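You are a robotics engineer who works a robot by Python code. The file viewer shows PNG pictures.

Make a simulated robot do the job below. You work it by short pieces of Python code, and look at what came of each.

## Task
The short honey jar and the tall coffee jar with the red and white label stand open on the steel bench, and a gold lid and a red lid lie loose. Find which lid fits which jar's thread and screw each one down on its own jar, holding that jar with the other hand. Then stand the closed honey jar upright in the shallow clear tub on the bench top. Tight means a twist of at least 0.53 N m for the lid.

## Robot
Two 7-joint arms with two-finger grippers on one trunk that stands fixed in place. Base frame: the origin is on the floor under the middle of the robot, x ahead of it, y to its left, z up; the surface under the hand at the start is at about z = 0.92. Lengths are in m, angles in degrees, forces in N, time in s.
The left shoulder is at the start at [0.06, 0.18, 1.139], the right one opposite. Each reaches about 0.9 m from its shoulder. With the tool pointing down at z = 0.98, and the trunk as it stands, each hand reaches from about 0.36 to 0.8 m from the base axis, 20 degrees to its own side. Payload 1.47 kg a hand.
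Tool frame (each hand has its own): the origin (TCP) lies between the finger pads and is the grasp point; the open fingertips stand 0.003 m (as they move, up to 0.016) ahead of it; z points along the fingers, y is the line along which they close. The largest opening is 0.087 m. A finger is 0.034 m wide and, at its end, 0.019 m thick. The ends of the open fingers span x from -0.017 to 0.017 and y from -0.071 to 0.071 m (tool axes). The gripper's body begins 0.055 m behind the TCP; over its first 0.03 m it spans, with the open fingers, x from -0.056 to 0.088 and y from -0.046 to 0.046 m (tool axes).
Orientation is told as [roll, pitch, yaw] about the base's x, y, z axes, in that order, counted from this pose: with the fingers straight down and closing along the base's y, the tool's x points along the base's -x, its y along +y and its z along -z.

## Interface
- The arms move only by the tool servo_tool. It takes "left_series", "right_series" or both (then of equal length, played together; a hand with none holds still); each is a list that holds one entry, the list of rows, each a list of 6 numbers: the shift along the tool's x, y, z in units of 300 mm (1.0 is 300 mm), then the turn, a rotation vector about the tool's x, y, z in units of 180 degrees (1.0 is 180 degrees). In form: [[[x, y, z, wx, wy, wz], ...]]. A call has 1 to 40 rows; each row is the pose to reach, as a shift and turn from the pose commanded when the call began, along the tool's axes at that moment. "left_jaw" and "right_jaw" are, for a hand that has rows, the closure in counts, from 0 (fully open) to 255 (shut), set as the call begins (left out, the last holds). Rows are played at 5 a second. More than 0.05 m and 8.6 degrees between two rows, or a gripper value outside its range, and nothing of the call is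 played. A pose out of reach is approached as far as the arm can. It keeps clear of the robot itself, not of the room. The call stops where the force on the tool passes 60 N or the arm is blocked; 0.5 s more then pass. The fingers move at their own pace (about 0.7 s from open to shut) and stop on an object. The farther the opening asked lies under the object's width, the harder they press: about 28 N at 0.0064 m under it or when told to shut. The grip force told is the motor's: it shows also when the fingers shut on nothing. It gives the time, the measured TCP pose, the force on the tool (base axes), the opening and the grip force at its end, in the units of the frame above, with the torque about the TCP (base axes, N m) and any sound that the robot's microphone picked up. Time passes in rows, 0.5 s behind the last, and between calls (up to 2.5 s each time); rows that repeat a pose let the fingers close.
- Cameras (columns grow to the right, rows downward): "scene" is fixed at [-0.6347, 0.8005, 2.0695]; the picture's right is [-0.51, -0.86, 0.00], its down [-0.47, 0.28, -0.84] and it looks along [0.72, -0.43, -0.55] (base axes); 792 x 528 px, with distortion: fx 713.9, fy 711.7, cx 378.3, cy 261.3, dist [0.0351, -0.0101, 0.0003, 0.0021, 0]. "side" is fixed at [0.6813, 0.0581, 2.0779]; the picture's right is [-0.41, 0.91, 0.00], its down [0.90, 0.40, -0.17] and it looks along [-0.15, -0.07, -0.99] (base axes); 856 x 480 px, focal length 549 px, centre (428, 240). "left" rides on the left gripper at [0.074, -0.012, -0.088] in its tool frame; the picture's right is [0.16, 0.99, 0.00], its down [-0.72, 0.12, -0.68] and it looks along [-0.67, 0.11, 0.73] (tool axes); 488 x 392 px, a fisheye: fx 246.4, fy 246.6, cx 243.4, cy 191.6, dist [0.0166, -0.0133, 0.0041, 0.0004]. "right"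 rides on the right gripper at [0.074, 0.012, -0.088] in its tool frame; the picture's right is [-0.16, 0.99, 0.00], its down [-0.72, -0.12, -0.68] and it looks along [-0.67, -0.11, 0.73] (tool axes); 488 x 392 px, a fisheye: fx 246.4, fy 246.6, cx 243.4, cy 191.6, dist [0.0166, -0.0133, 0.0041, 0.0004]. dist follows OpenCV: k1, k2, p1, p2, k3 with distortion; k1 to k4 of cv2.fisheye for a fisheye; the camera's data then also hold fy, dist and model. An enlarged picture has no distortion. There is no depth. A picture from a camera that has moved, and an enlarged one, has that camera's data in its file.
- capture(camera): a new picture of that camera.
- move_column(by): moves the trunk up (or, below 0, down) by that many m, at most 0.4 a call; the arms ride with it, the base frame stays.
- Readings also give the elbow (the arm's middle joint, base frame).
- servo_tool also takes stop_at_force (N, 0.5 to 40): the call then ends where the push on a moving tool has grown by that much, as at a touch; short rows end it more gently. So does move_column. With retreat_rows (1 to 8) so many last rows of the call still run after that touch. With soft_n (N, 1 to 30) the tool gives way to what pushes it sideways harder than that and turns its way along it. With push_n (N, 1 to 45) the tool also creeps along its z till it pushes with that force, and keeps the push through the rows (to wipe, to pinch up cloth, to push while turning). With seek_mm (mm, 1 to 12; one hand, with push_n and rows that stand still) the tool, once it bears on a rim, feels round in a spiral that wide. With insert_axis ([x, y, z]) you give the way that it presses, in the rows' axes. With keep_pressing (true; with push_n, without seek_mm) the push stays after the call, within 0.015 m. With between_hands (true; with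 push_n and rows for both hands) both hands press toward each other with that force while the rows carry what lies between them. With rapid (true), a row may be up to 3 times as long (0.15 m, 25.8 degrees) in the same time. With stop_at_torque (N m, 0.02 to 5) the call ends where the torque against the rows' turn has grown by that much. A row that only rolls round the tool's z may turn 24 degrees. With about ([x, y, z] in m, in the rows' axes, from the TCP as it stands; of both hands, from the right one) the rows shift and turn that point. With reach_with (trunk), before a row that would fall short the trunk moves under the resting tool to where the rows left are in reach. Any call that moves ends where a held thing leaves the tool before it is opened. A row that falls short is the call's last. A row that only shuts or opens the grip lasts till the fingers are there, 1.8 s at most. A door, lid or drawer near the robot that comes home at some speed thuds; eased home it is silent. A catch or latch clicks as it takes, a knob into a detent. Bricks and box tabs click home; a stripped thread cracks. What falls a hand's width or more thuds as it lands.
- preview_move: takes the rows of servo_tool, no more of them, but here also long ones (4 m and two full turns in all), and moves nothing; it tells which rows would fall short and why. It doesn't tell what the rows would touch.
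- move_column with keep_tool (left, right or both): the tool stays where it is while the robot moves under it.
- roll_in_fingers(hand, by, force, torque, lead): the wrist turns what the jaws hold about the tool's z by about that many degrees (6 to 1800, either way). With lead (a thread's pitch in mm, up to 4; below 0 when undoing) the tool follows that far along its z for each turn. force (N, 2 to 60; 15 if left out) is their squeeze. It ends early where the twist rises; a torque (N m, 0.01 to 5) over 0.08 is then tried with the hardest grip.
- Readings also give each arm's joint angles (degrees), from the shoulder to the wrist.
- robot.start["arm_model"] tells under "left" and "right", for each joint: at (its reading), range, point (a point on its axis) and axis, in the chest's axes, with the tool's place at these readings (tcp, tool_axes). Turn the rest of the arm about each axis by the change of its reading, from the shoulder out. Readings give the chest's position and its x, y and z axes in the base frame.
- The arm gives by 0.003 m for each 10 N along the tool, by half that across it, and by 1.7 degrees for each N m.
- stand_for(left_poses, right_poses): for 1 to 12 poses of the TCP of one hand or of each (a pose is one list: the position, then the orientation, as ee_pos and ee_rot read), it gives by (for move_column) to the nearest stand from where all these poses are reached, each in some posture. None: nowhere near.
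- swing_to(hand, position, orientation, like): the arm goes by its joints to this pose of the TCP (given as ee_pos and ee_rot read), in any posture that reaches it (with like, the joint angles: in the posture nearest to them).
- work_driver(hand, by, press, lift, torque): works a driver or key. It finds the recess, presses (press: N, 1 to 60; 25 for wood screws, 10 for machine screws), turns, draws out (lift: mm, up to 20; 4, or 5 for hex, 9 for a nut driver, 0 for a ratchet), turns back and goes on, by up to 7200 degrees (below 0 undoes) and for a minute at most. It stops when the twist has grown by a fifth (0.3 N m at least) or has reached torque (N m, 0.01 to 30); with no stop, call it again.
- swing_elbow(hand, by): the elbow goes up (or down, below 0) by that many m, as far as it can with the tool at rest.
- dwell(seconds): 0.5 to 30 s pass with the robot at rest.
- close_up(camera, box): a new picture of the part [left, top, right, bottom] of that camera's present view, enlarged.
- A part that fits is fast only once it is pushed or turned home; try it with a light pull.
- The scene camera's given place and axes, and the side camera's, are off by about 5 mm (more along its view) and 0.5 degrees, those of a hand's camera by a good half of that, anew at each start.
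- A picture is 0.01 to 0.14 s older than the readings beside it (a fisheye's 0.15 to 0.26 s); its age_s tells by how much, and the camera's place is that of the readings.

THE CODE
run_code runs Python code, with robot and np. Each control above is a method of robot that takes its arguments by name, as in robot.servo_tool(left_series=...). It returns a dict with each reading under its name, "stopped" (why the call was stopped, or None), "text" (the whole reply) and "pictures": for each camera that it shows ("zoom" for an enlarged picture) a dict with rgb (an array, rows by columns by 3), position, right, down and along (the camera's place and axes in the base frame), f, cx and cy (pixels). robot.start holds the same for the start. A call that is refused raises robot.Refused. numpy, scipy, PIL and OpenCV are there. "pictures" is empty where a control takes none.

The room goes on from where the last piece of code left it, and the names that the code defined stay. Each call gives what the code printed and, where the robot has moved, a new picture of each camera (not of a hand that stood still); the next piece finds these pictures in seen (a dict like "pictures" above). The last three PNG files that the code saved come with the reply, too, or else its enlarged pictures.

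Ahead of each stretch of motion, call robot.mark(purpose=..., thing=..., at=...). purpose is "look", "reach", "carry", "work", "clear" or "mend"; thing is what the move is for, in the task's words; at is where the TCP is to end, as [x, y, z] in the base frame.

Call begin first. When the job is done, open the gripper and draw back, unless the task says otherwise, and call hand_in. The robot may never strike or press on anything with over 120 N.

Request:
begin()

```text
The code runs in /workdir/runs/start0.
time: 0.0
left_ee_pos: [0.4716, 0.4371, 1.2155]
left_ee_rot: [-0.1, 0.0, -0.1]
left_wrist_force: [-0.1, 0.0, 0.0]
left_moment: [0.0, -0.01, -0.03]
left_opening: 0.0867
left_grip_force: 0.1
left_joint angles: [13.6, 10.2, -7.5, 88.1, -18.0, 75.1, -17.3]
left_elbow: [0.1558, 0.3277, 1.4582]
right_ee_pos: [0.6004, -0.08, 1.2176]
right_ee_rot: [0.0, 0.0, 0.0]
right_wrist_force: [0.4, -0.3, -0.4]
right_moment: [0.0, 0.02, 0.01]
right_opening: 0.0869
right_grip_force: 0.1
right_joint angles: [-15.8, 34.8, 5.4, 71.2, -22.0, 82.0, 25.1]
right_elbow: [0.2874, -0.2134, 1.4247]
trunk travel left (down, up): [-0.138, 0.092]
chest position: [0.0302, -0.0007, 1.1387]
chest axes: [[1.0, 0.0, 0.0], [0.0, 1.0, 0.0], [0.0, 0.0, 1.0]]
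at 0 s; pictures: scene, right, left, side
```

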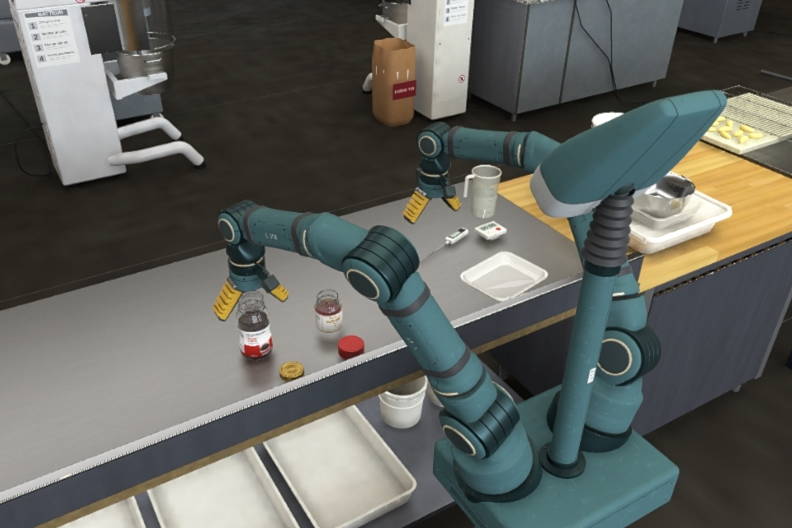

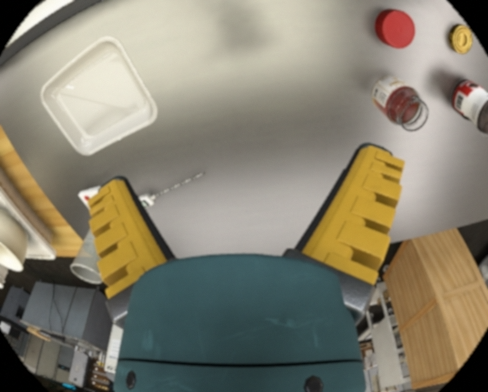

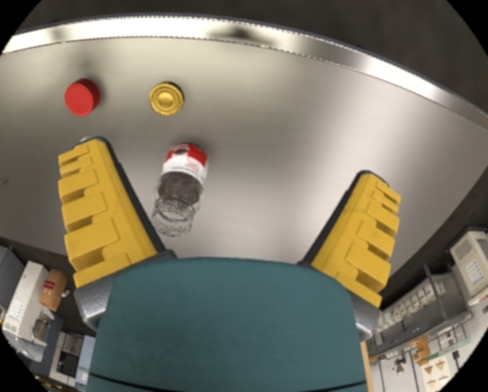

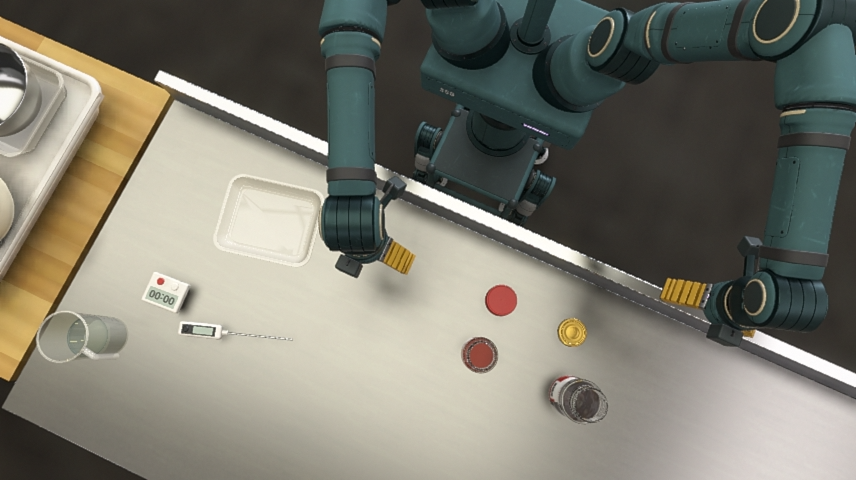

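```python
import json
for k,v in robot.start.items():
    if k!='pictures': print(k, v)
for k,p in robot.start['pictures'].items():
    print(k, {a:b for a,b in p.items() if a!='rgb'})
from PIL import Image
def save(p,name):
    Image.fromarray(np.asarray(p['rgb']).astype(np.uint8)).save(name)
z1=robot.close_up(camera='side', box=[440,270,640,440])
print(z1['text'])
z1=z1['pictures']['zoom'];print({a:b for a,b in z1.items() if a!='rgb'}, z1['rgb'].shape)
z2=robot.close_up(camera='scene', box=[220,275,380,395])['pictures']['zoom']
print({a:b for a,b in z2.items() if a!='rgb'}, z2['rgb'].shape)
```

```text
stopped None
text time: 0.0
left_ee_pos: [0.4716, 0.4371, 1.2155]
left_ee_rot: [-0.1, 0.0, -0.1]
left_wrist_force: [-0.1, 0.0, 0.0]
left_moment: [0.0, -0.01, -0.03]
left_opening: 0.0867
left_grip_force: 0.1
left_joint angles: [13.6, 10.2, -7.5, 88.1, -18.0, 75.1, -17.3]
left_elbow: [0.1558, 0.3277, 1.4582]
right_ee_pos: [0.6004, -0.08, 1.2176]
right_ee_rot: [0.0, 0.0, 0.0]
right_wrist_force: [0.4, -0.3, -0.4]
right_moment: [0.0, 0.02, 0.01]
right_opening: 0.0869
right_grip_force: 0.1
right_joint angles: [-15.8, 34.8, 5.4, 71.2, -22.0, 82.0, 25.1]
right_elbow: [0.2874, -0.2134, 1.4247]
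trunk travel left (down, up): [-0.138, 0.092]
chest position: [0.0302, -0.0007, 1.1387]
chest axes: [[1.0, 0.0, 0.0], [0.0, 1.0, 0.0], [0.0, 0.0, 1.0]]
time 0.0
left_ee_pos [0.4716, 0.4371, 1.2155]
left_ee_rot [-0.1, 0.0, -0.1]
left_wrist_force [-0.1, 0.0, 0.0]
left_moment [0.0, -0.01, -0.03]
left_opening 0.0867
left_grip_force 0.1
left_joint angles [13.6, 10.2, -7.5, 88.1, -18.0, 75.1, -17.3]
left_elbow [0.1558, 0.3277, 1.4582]
right_ee_pos [0.6004, -0.08, 1.2176]
right_ee_rot [0.0, 0.0, 0.0]
right_wrist_force [0.4, -0.3, -0.4]
right_moment [0.0, 0.02, 0.01]
right_opening 0.0869
right_grip_force 0.1
right_joint angles [-15.8, 34.8, 5.4, 71.2, -22.0, 82.0, 25.1]
right_elbow [0.2874, -0.2134, 1.4247]
trunk travel left (down, up) [-0.138, 0.092]
chest position [0.0302, -0.0007, 1.1387]
chest axes [[1.0, 0.0, 0.0], [0.0, 1.0, 0.0], [0.0, 0.0, 1.0]]
arm_model {'left': {'at': [13.59, 10.19, -7.51, 88.14, -17.99, 75.1, -17.25], 'range': [[-129.0, 129.0], [-84.0, 118.0], [-147.0, 147.0], [2.0, 147.0], [-164.0, 164.0], [-115.0, 115.0], [-172.0, 172.0]], 'point': [[0.03, 0.1229, -0.1556], [0.03, 0.1797, 0.0], [0.0488, 0.2208, 0.0994], [0.127, 0.3271, 0.3206], [0.2316, 0.3717, 0.3274], [0.4425, 0.4371, 0.2687], [0.4425, 0.4371, 0.1987]], 'axis': [[0.0, 0.3429, 0.9394], [-0.235, 0.9131, -0.3333], [-0.172, -0.3765, -0.9103], [-0.3579, 0.8848, -0.2984], [-0.9229, -0.2866, 0.2571], [-0.2966, 0.955, 0.0], [0.0, 0.0, 1.0]], 'slides': [False, False, False, False, False, False, False], 'tcp': [0.4425, 0.4372, 0.0763], 'tool_axes': [[-1.0, 0.0, 0.0], [0.0, 1.0, 0.0], [0.0, 0.0, -1.0]]}, 'right': {'at': [-15.8, 34.81, 5.43, 71.25, -22.05, 82.03, 25.08], 'range': [[-129.0, 129.0], [-84.0, 118.0], [-147.0, 147.0], [2.0, 147.0], [-164.0, 164.0], [-115.0, 115.0], [-172.0, 172.0]], 'point': [[0.03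, -0.1229, -0.1556], [0.03, -0.1797, 0.0], [0.09, -0.1945, 0.0901], [0.2585, -0.2107, 0.2842], [0.3653, -0.1762, 0.3037], [0.5702, -0.0803, 0.2721], [0.5702, -0.0803, 0.2021]], 'axis': [[0.0, 0.3429, -0.9394], [-0.2723, 0.9039, 0.3299], [0.5493, -0.1355, 0.8246], [-0.3459, 0.8614, 0.372], [0.8969, 0.42, -0.1385], [-0.424, 0.9056, 0.0002], [-0.0001, 0.0002, -1.0]], 'slides': [False, False, False, False, False, False, False], 'tcp': [0.5702, -0.0802, 0.0797], 'tool_axes': [[-1.0, -0.0001, 0.0001], [-0.0001, 1.0, 0.0002], [-0.0001, 0.0002, -1.0]]}}
scene {'position': array([-0.6347,  0.8005,  2.0695]), 'right': array([-0.5093, -0.8606,  0.    ]), 'down': array([-0.4705,  0.2784, -0.8373]), 'along': array([ 0.7206, -0.4265, -0.5467]), 'f': 713.9, 'cx': 378.3, 'cy': 261.3, 'fy': 711.7, 'dist': array([ 0.0351, -0.0101,  0.0003,  0.0021,  0.    ]), 'model': 'radial', 'age_s': 0.089}
right {'position': array([ 0.5269, -0.0699,  1.3073]), 'right': array([1.577e-01, 9.875e-01, 1.000e-04]), 'down': array([ 0.7233, -0.1156,  0.6809]), 'along': array([ 0.6723, -0.1072, -0.7325]), 'f': 246.4, 'cx': 243.4, 'cy': 191.6, 'fy': 246.6, 'dist': array([ 0.0166, -0.0133,  0.0041,  0.0004]), 'model': 'fisheye', 'age_s': 0.185}
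left {'position': array([0.3983, 0.4259, 1.305 ]), 'right': array([-0.1579,  0.9874, -0.001 ]), 'down': array([0.7235, 0.1164, 0.6805]), 'along': array([ 0.672 ,  0.1067, -0.7328]), 'f': 246.4, 'cx': 243.4, 'cy': 191.6, 'fy': 246.6, 'dist': array([ 0.0166, -0.0133,  0.0041,  0.0004]), 'model': 'fisheye', 'age_s': 0.223}
side {'position': array([0.6813, 0.0581, 2.0779]), 'right': array([-0.4089,  0.9126,  0.    ]), 'down': array([ 0.8994,  0.4031, -0.1689]), 'along': array([-0.1541, -0.0691, -0.9856]), 'f': 548.9, 'cx': 428.0, 'cy': 240.0, 'age_s': 0.085}
2.82 times; it has an f, cx and cy of its own
{'position': array([0.6813, 0.0581, 2.0779]), 'right': array([-0.4089,  0.9126,  0.    ]), 'down': array([ 0.8994,  0.4031, -0.1689]), 'along': array([-0.1541, -0.0691, -0.9856]), 'f': 1549.8, 'cx': 111.8, 'cy': -84.7, 'age_s': 0.085} (480, 856, 3)
{'position': array([-0.6347,  0.8005,  2.0695]), 'right': array([-0.5093, -0.8606,  0.    ]), 'down': array([-0.4705,  0.2784, -0.8373]), 'along': array([ 0.7206, -0.4265, -0.5467]), 'f': 3110.5, 'cx': 736.9, 'cy': -60.1, 'age_s': 0.089} (524, 792, 3)
at 0 s; pictures: 002_zoom.png, 003_zoom.png
```

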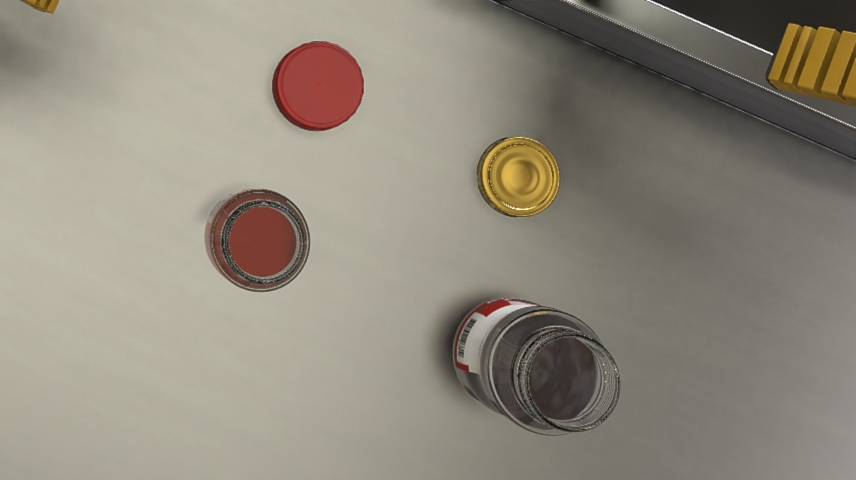

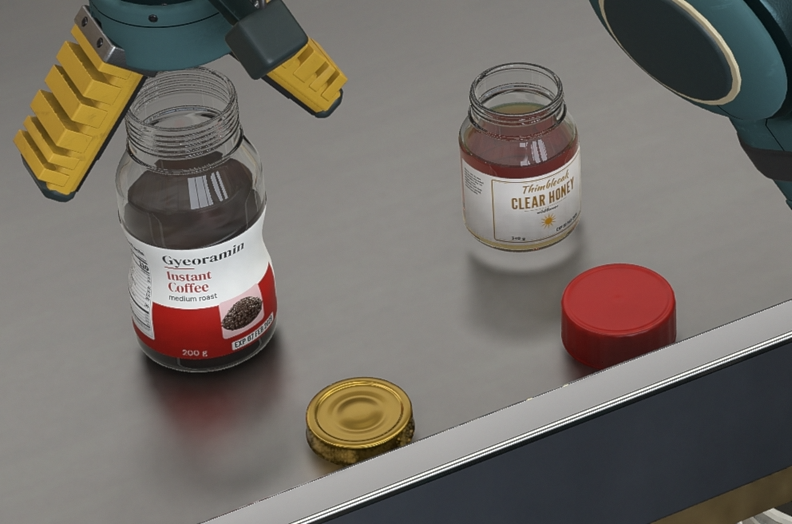

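```python
import cv2
from scipy.spatial.transform import Rotation as Rot
from scipy.optimize import least_squares
def proj(p,X):
    X=np.atleast_2d(X)-p['position']
    x=X@p['right'];y=X@p['down'];z=X@p['along']
    fy=p.get('fy',p['f'])
    m=p.get('model')
    if m=='fisheye':
        r=np.hypot(x,y);th=np.arctan2(r,z);k=p['dist']
        td=th*(1+k[0]*th**2+k[1]*th**4+k[2]*th**6+k[3]*th**8)
        a=td*x/np.maximum(r,1e-12);b=td*y/np.maximum(r,1e-12)
    else:
        a=x/z;b=y/z
        if m=='radial':
            k=p['dist'];r2=a*a+b*b;s=1+k[0]*r2+k[1]*r2**2+k[4]*r2**3
            a,b=a*s+2*k[2]*a*b+k[3]*(r2+2*a*a), b*s+k[2]*(r2+2*b*b)+2*k[3]*a*b
    return np.c_[p['f']*a+p['cx'],fy*b+p['cy']]
def ray(p,u,v):
    fy=p.get('fy',p['f']);m=p.get('model')
    a=(u-p['cx'])/p['f'];b=(v-p['cy'])/fy
    if m=='fisheye':
        td=np.hypot(a,b);th=td;k=p['dist']
        for i in range(30): th=td/(1+k[0]*th**2+k[1]*th**4+k[2]*th**6+k[3]*th**8)
        d=np.array([np.sin(th)*a/td,np.sin(th)*b/td,np.cos(th)])
    else:
        if m=='radial':
            a,b=cv2.undistortPoints(np.array([[[u,v]]],float),np.array([[p['f'],0,p['cx']],[0,fy,p['cy']],[0,0,1]]),p['dist'])[0,0]
        d=np.array([a,b,1.])
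    d=d[0]*p['right']+d[1]*p['down']+d[2]*p['along']
    return d/np.linalg.norm(d)
def onz(p,u,v,z):
    d=ray(p,u,v);return p['position']+d*(z-p['position'][2])/d[2]
def tri(obs):
    A=np.zeros((3,3));b=np.zeros(3)
    for p,u,v in obs:
        d=ray(p,u,v);M=np.eye(3)-np.outer(d,d);A+=M;b+=M@p['position']
    X=np.linalg.solve(A,b)
    return X,[np.round(proj(p,X)[0]-[u,v],1) for p,u,v in obs]
def zoom(cam,box):
    return robot.close_up(camera=cam,box=[int(b) for b in box])['pictures']['zoom']
Z={}
Z['s1']=zoom('side',[430,280,570,380])
Z['s2']=zoom('side',[505,310,650,430])
Z['tub']=zoom('side',[190,165,350,275])
```

```text
at 0 s; pictures: 004_zoom.png, 005_zoom.png, 006_zoom.png
```

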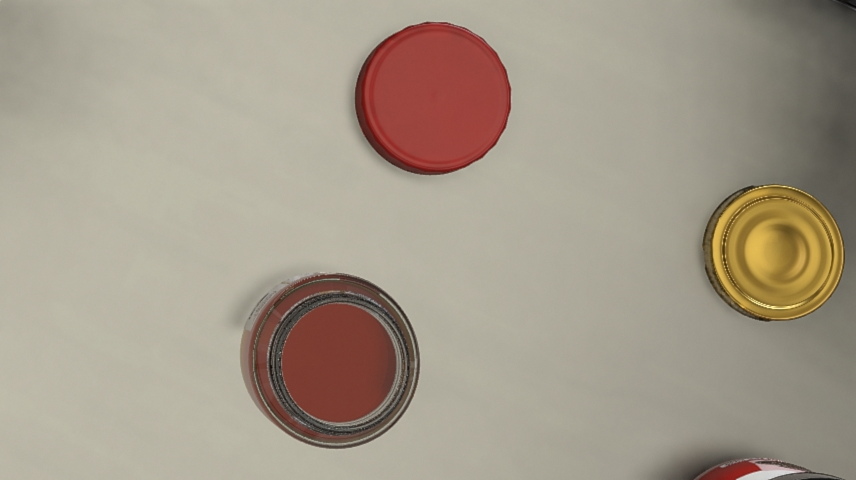

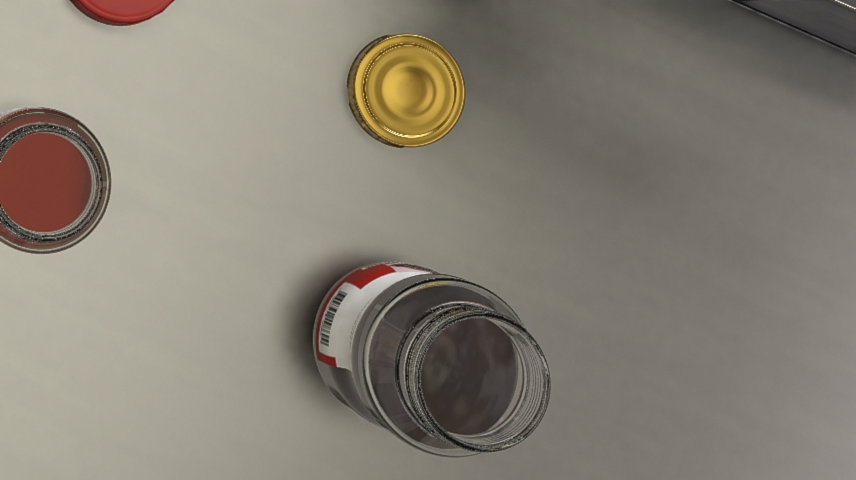

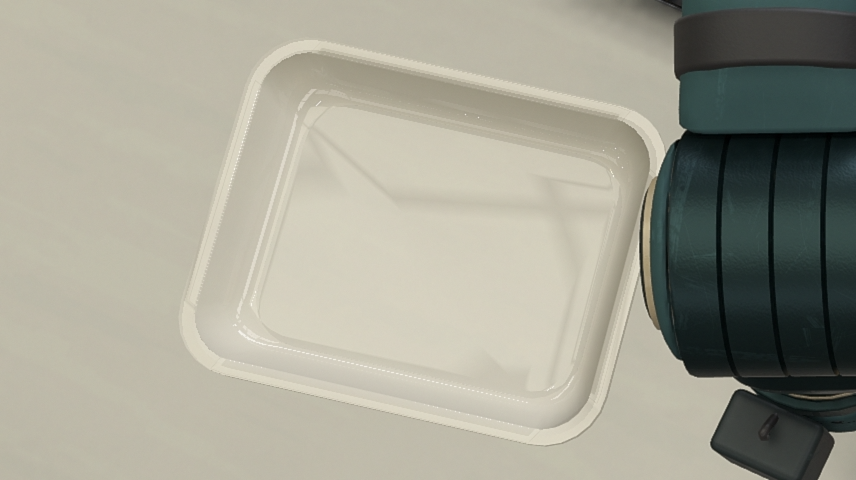

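```python
Z['c1']=zoom('scene',[200,280,332,368])
Z['c2']=zoom('scene',[265,283,397,385])
Z['c3']=zoom('scene',[440,230,572,318])
```

```text
at 0 s; pictures: 007_zoom.png, 008_zoom.png, 009_zoom.png
```

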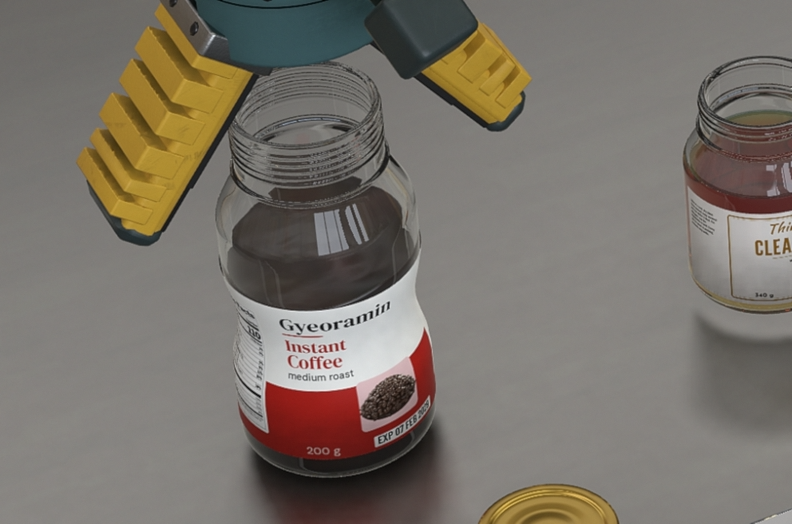

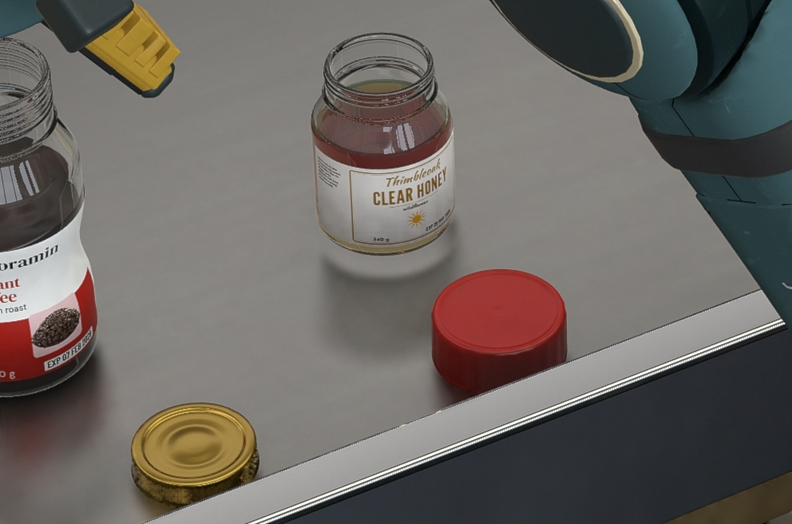

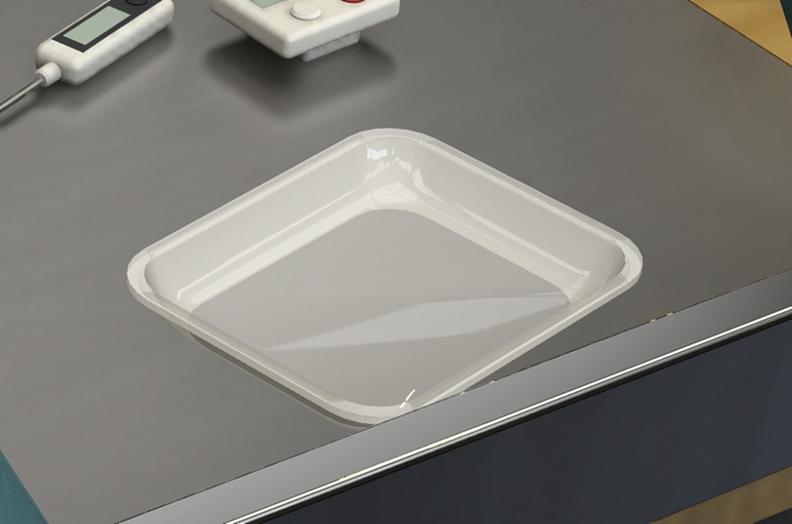

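```python
Z['l1']=zoom('left',[55,55,195,135])
Z['l2']=zoom('left',[125,135,245,245])
Z['r1']=zoom('right',[345,0,488,140])
```

```text
at 0 s; pictures: 010_zoom.png, 011_zoom.png, 012_zoom.png
```

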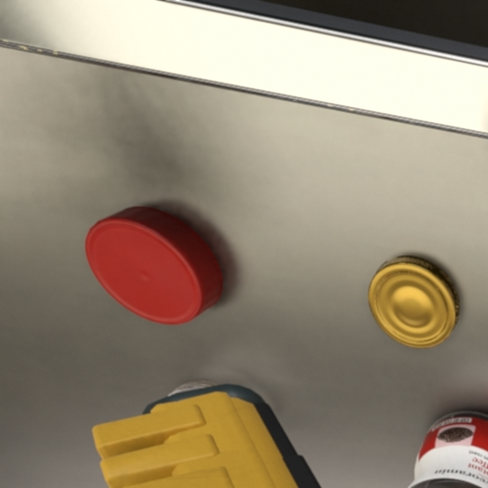

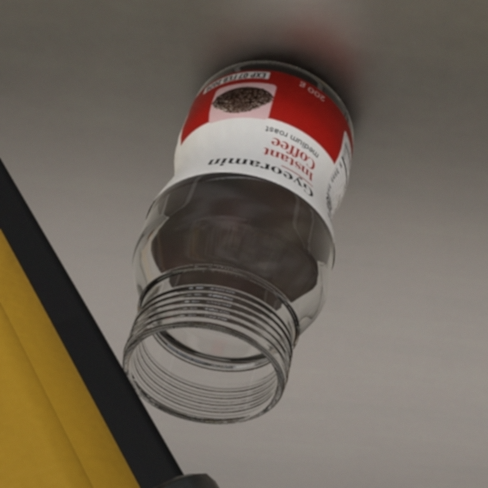

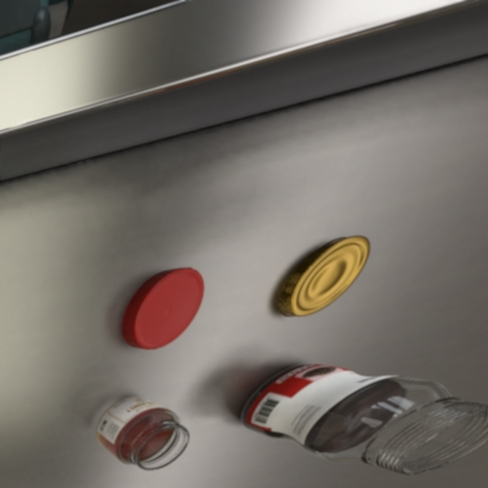

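```python
np.set_printoptions(precision=4,suppress=True,linewidth=160)
print('red',tri([(Z['s1'],437,96),(Z['c2'],499.5,312),(Z['l1'],146,275),(Z['r1'],169,308)]))
print('gold',tri([(Z['s1'],778,252),(Z['c2'],194,444),(Z['l1'],411,305),(Z['r1'],331,276)]))
print('honey mouth',tri([(Z['s1'],344,365),(Z['c2'],379,66),(Z['r1'],163,447)]))
print('coffee mouth',tri([(Z['s2'],481,381),(Z['c1'],305,110),(Z['l2'],202,373)]))
print('red',tri([(Z['s1'],437,96),(Z['c2'],499.5,312)]))
print('gold',tri([(Z['s1'],778,252),(Z['c2'],194,444)]))
print('honey mouth',tri([(Z['s1'],344,365),(Z['c2'],379,66)]))
print('coffee mouth',tri([(Z['s2'],481,381),(Z['c1'],305,110)]))
for k in Z: print(k,Z[k]['f'],Z[k]['cx'],Z[k]['cy'])
```

```text
red (array([0.5601, 0.166 , 0.9469]), [array([-8.2,  5.7]), array([ 7.9, -1.8]), array([6.8, 1.8]), array([ 5.5, -5.1])])
gold (array([0.5607, 0.3261, 0.9336]), [array([-9.1,  6.4]), array([8.8, 1.8]), array([5.4, 4.7]), array([ 8.2, -7. ])])
honey mouth (array([0.6807, 0.1675, 1.0148]), [array([-8.2,  7.9]), array([4.2, 1.9]), array([ 4.6, -2.4])])
coffee mouth (array([0.6772, 0.3671, 1.0858]), [array([-0.3,  0.8]), array([ 7.3, -3.3]), array([ 8.3, -0.6])])
red (array([0.5576, 0.1696, 0.9492]), [array([2.5, 3.4]), array([ 3.9, -0.1])])
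gold (array([0.558 , 0.3293, 0.9381]), [array([2.9, 3.7]), array([4.3, 0.2])])
honey mouth (array([0.6772, 0.1699, 1.019 ]), [array([1.9, 2.7]), array([2.8, 0. ])])
coffee mouth (array([0.6775, 0.3688, 1.0844]), [array([2.1, 2.6]), array([3.5, 0.5])])
s1 2634.7 82.4 -192.0
s2 2195.6 -170.0 -280.0
tub 2395.2 1117.5 327.3
c1 4237.4 1062.2 -111.1
c2 3659.9 638.4 -111.6
c3 4237.4 -359.4 186.2
l1 542.0 597.5 524.4
l2 910.2 481.6 250.5
r1 254.2 -57.4 545.0
at 0 s; pictures: none, as the robot has not moved
```

```python
def circ(c,r,n=90):
    t=np.linspace(0,2*np.pi,n)
    return np.c_[c[0]+r*np.cos(t),c[1]+r*np.sin(t),np.full(n,c[2])]
def over(p,items,name=None,scale=1,crop=None):
    im=np.ascontiguousarray(np.asarray(p['rgb']).astype(np.uint8)).copy()
    if scale!=1: im=cv2.resize(im,None,fx=scale,fy=scale,interpolation=cv2.INTER_CUBIC)
    cols=[(0,255,0),(0,255,255),(255,0,255),(0,120,255),(255,255,0),(255,128,0)]
    for i,P in enumerate(items):
        uv=(proj(p,P)+0.5)*scale-0.5
        for u,v in uv:
            if abs(u)<1e4 and abs(v)<1e4: cv2.circle(im,(int(round(u)),int(round(v))),1,cols[i%6],-1)
    if crop: im=im[crop[1]*scale:crop[3]*scale,crop[0]*scale:crop[2]*scale]
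    if name: Image.fromarray(im).save(name)
    return im
def fitc(p,pts,z):
    P=np.array([onz(p,u,v,z) for u,v in pts])
    f=least_squares(lambda q:np.hypot(P[:,0]-q[0],P[:,1]-q[1])-q[2],[P[:,0].mean(),P[:,1].mean(),0.03])
    return f.x,np.round(f.fun*1000,1)
print('red',fitc(Z['s1'],[(363,96),(511,96),(437,22),(437,170)],0.949))
print('gold',fitc(Z['s1'],[(711,252),(845,252),(778,184),(778,320)],0.936))
print('honey mouth',fitc(Z['s1'],[(277,365),(411,365),(344,298),(344,433)],1.017))
print('honey body',fitc(Z['s1'],[(250,362),(420,362),(335,274),(335,448)],0.99))
print('coffee mouth',fitc(Z['s2'],[(412,381),(551,381),(481,311),(481,451)],1.085))
print('coffee body',fitc(Z['s2'],[(358,365),(448,274),(452,457)],1.04))
# lip of bench
print(tri([(robot.start['pictures']['side'],160,71),(robot.start['pictures']['scene'],640,252)]))
def row(ims):
    h=max(i.shape[0] for i in ims)
    return np.hstack([np.pad(i,((0,h-i.shape[0]),(0,4),(0,0))) for i in ims])
H=[0.6772,0.1699];C=[0.6775,0.3688]
a=over(Z['c2'],[circ(H+[1.019],0.027),circ(H+[0.924],0.035),circ([0.5576,0.1696,0.9492],0.032),circ([0.5576,0.1696,0.922],0.032),circ([0.558,0.3293,0.938],0.029),circ([0.558,0.3293,0.922],0.029)],'a.png',2,(100,0,620,524))
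b=over(Z['c1'],[circ(C+[1.0844],0.031),circ(C+[0.924],0.04),circ(C+[1.03],0.042),circ(C+[0.995],0.038)],'b.png',2,(180,30,480,500))
```

```text
red (array([0.5566, 0.168 , 0.0315]), array([ 0.1,  0.1, -0.1, -0.1]))
gold (array([0.5568, 0.328 , 0.0287]), array([-0., -0.,  0.,  0.]))
honey mouth (array([0.6766, 0.169 , 0.0262]), array([ 0.2,  0.2, -0.2, -0.2]))
honey body (array([0.6763, 0.1678, 0.0344]), array([-0., -0.,  0.,  0.]))
coffee mouth (array([0.6767, 0.3675, 0.0299]), array([ 0.4,  0.4, -0.4, -0.4]))
coffee body (array([0.6765, 0.3644, 0.0404]), array([0., 0., 0.]))
(array([ 0.4227, -0.6578,  1.0238]), [array([1.6, 2. ]), array([ 1.7, -0.9])])
at 0 s; pictures: a.png, b.png
```

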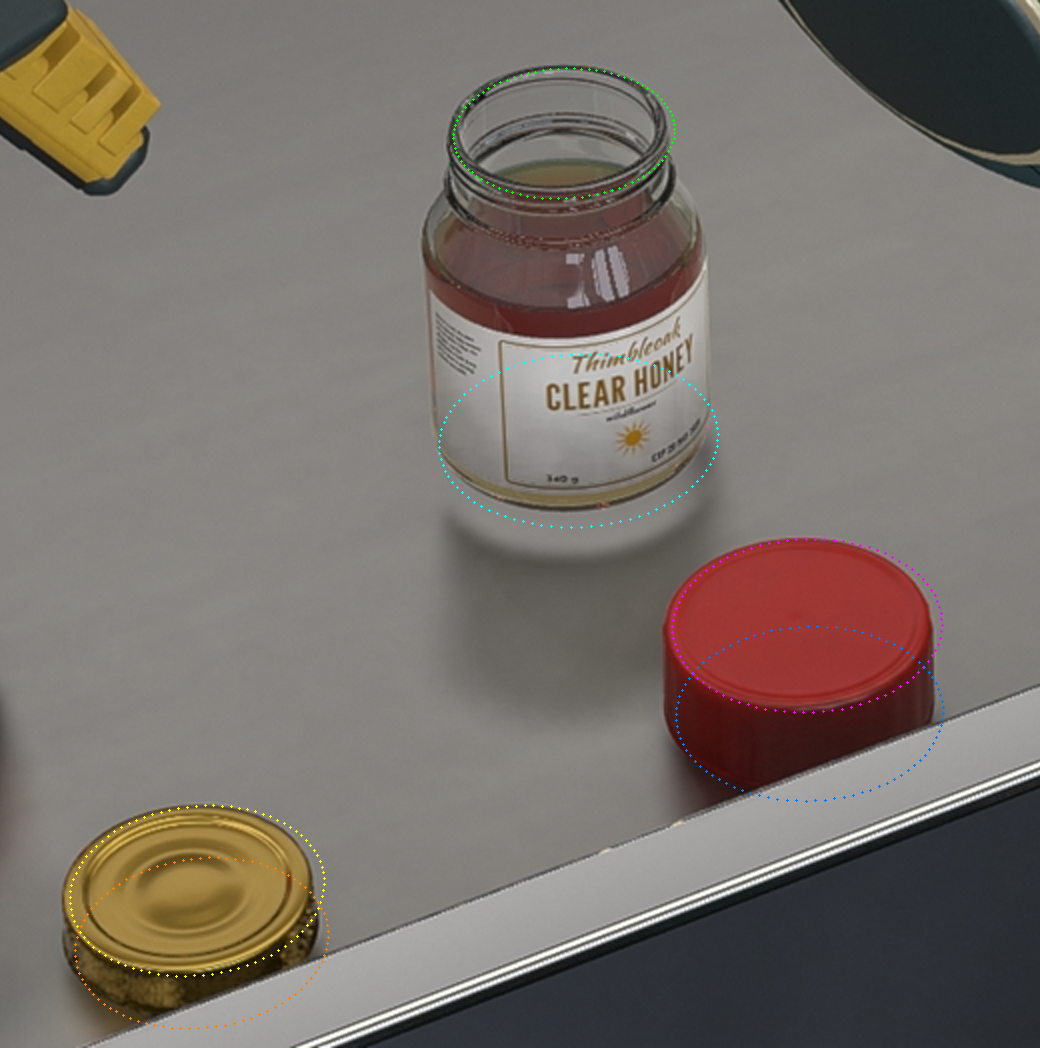

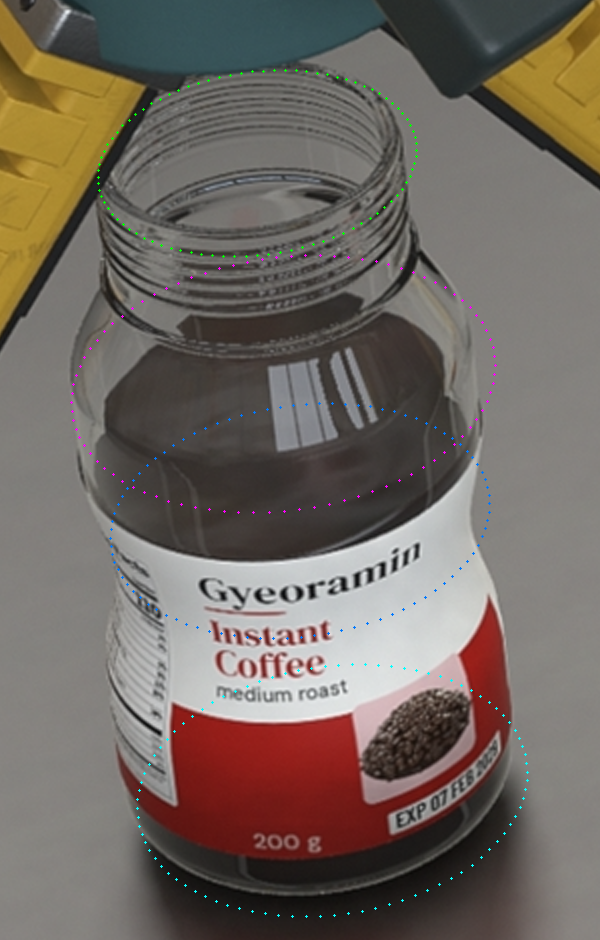

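```python
Z['g1']=zoom('scene',[180,195,330,330])
Z['g2']=zoom('scene',[380,115,510,230])
Z['g3']=zoom('side',[650,225,840,355])
```

```text
at 0 s; pictures: 013_zoom.png, 014_zoom.png, 015_zoom.png
```

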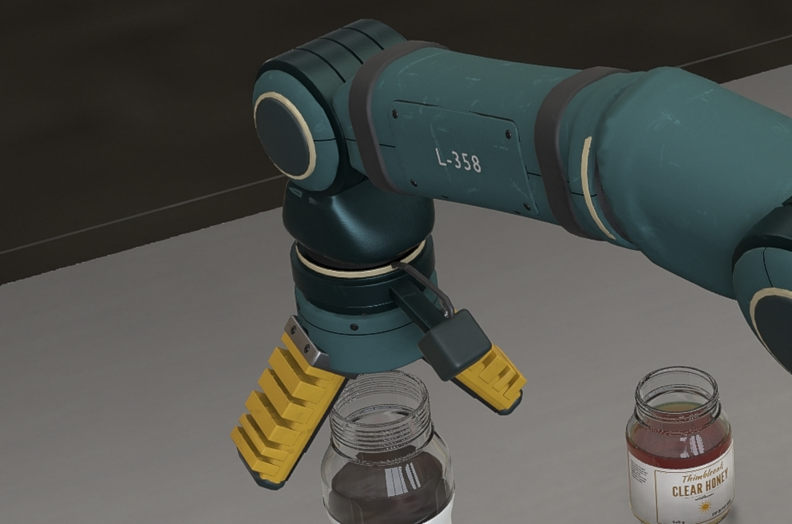

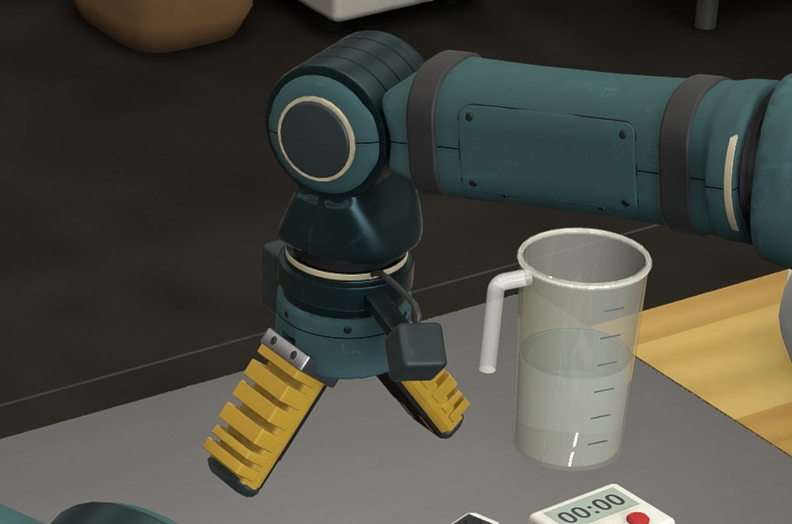

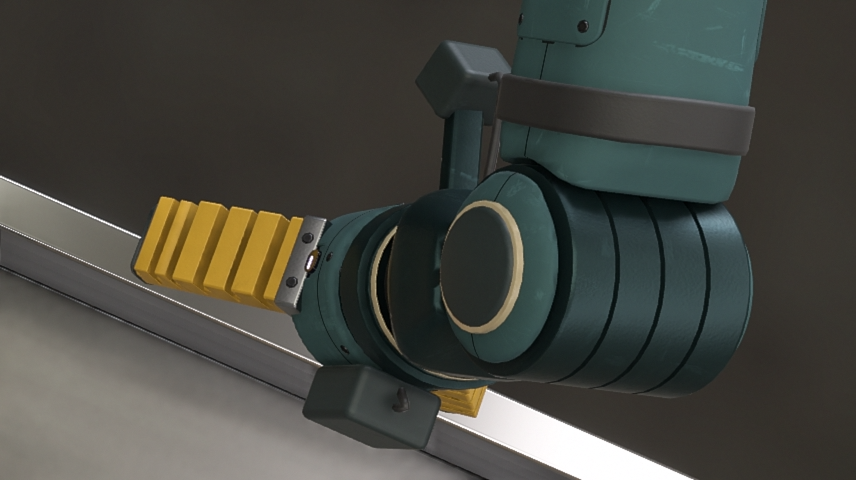

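```python
Z['g4']=zoom('side',[290,165,450,290])
Z['e1']=zoom('side',[120,50,260,140])
Z['e2']=zoom('scene',[560,215,692,305])
```

```text
at 0 s; pictures: 016_zoom.png, 017_zoom.png, 018_zoom.png
```

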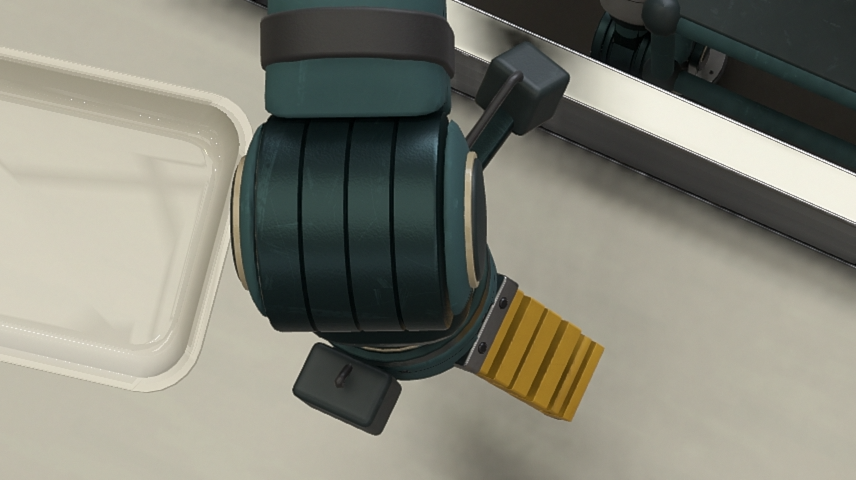

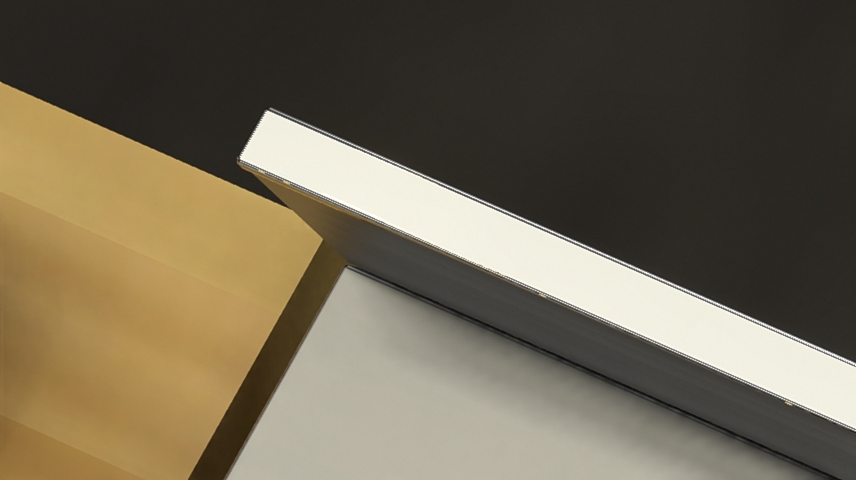

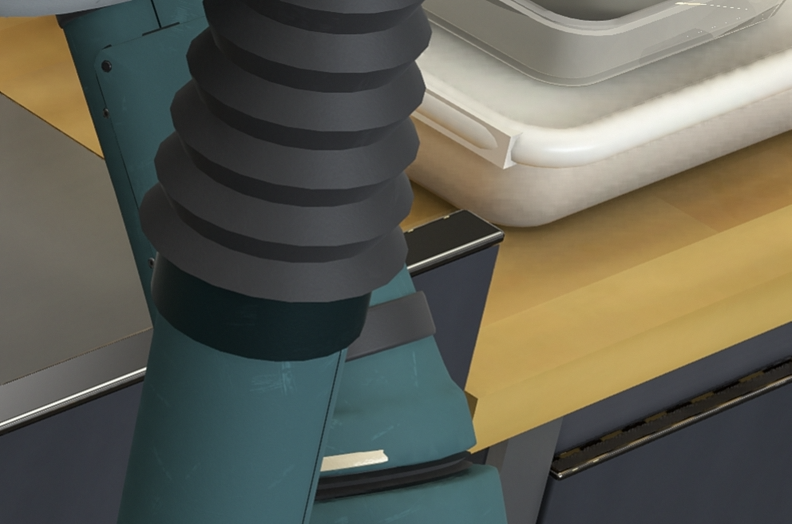

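```python
print(tri([(Z['e1'],269,109),(Z['e2'],504,234)]))
print(tri([(Z['e1'],237,161),(Z['e2'],463,209)]))
print(onz(Z['e1'],346,267,0.92),onz(Z['e1'],810,479,0.92))
S=robot.start['pictures']
print(onz(S['side'],855,374,1.022),onz(S['side'],855,391,1.022))
print('tub rim')
for a,b in [((273,52),(641,262)),((655,122),(375,421)),((585,433),(128,277)),((188,352),(388,129))]:
    print(tri([(Z['tub'],*a),(Z['c3'],*b)]))
print('tub floor',[onz(Z['tub'],u,v,0.922) for u,v in [(310,100),(625,165),(565,400),(250,330)]])
def toolR(rot):
    return Rot.from_euler('xyz',rot,degrees=True).as_matrix()@np.diag([-1,1,-1.])
# finger inner edges on plane tool x=+0.017
for h,pts in [('right',[(125,178),(174,257),(362,144),(294,250)]),('left',[(106,138),(166,250),(360,171),(301,261)])]:
    p=S[h];R=toolR(robot.start[h+'_ee_rot']);t=np.array(robot.start[h+'_ee_pos'])
    o=R.T@(p['position']-t);print(h,o)
    for u,v in pts:
        d=R.T@ray(p,u,v)
        print([o+d*(x-o[0])/d[0] for x in (0.017,-0.017)])
Z['f1']=zoom('right',[60,130,430,330])
Z['f2']=zoom('left',[40,120,430,330])
```

```text
(array([ 0.4169, -0.6696,  1.0111]), [array([3.7, 5. ]), array([ 4.5, -2.4])])
(array([ 0.4415, -0.6693,  1.0121]), [array([4.6, 6. ]), array([ 5.4, -2.9])])
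[ 0.4422 -0.6705  0.92  ] [ 0.4456 -0.4504  0.92  ]
[0.4215 0.8183 1.022 ] [0.4513 0.8272 1.022 ]
tub rim
(array([ 0.5496, -0.4521,  0.9457]), [array([2.6, 3.6]), array([ 4.6, -1.7])])
(array([ 0.5074, -0.2616,  0.9514]), [array([6.5, 9. ]), array([11.9, -3.3])])
(array([ 0.6553, -0.229 ,  0.952 ]), [array([1.4, 2.1]), array([ 2.8, -0.6])])
(array([ 0.6979, -0.4191,  0.9495]), [array([2.2, 2.9]), array([ 3.6, -1.2])])
tub floor [array([ 0.5602, -0.4367,  0.922 ]), array([ 0.5259, -0.279 ,  0.922 ]), array([ 0.6434, -0.2539,  0.922 ]), array([ 0.6754, -0.41  ,  0.922 ])]
right [ 0.0735  0.0101 -0.0897]
[array([ 0.017 , -0.0533, -0.0099]), array([-0.017 , -0.0914,  0.0382])]
[array([ 0.017 , -0.0194, -0.0526]), array([-0.017 , -0.0371, -0.0303])]
[array([ 0.017 ,  0.0512, -0.0075]), array([-0.017 ,  0.0759,  0.042 ])]
[array([ 0.017 ,  0.0148, -0.0535]), array([-0.017 ,  0.0177, -0.0317])]
left [ 0.0733 -0.0115 -0.0895]
[array([ 0.017 , -0.0629, -0.0042]), array([-0.017 , -0.094 ,  0.0473])]
[array([ 0.017 , -0.0232, -0.0544]), array([-0.017 , -0.0303, -0.0333])]
[array([ 0.017 ,  0.0532, -0.0044]), array([-0.017 ,  0.0923,  0.047 ])]
[array([ 0.017 ,  0.0141, -0.0541]), array([-0.017 ,  0.0296, -0.0326])]
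at 0 s; pictures: 019_zoom.png, 020_zoom.png
```

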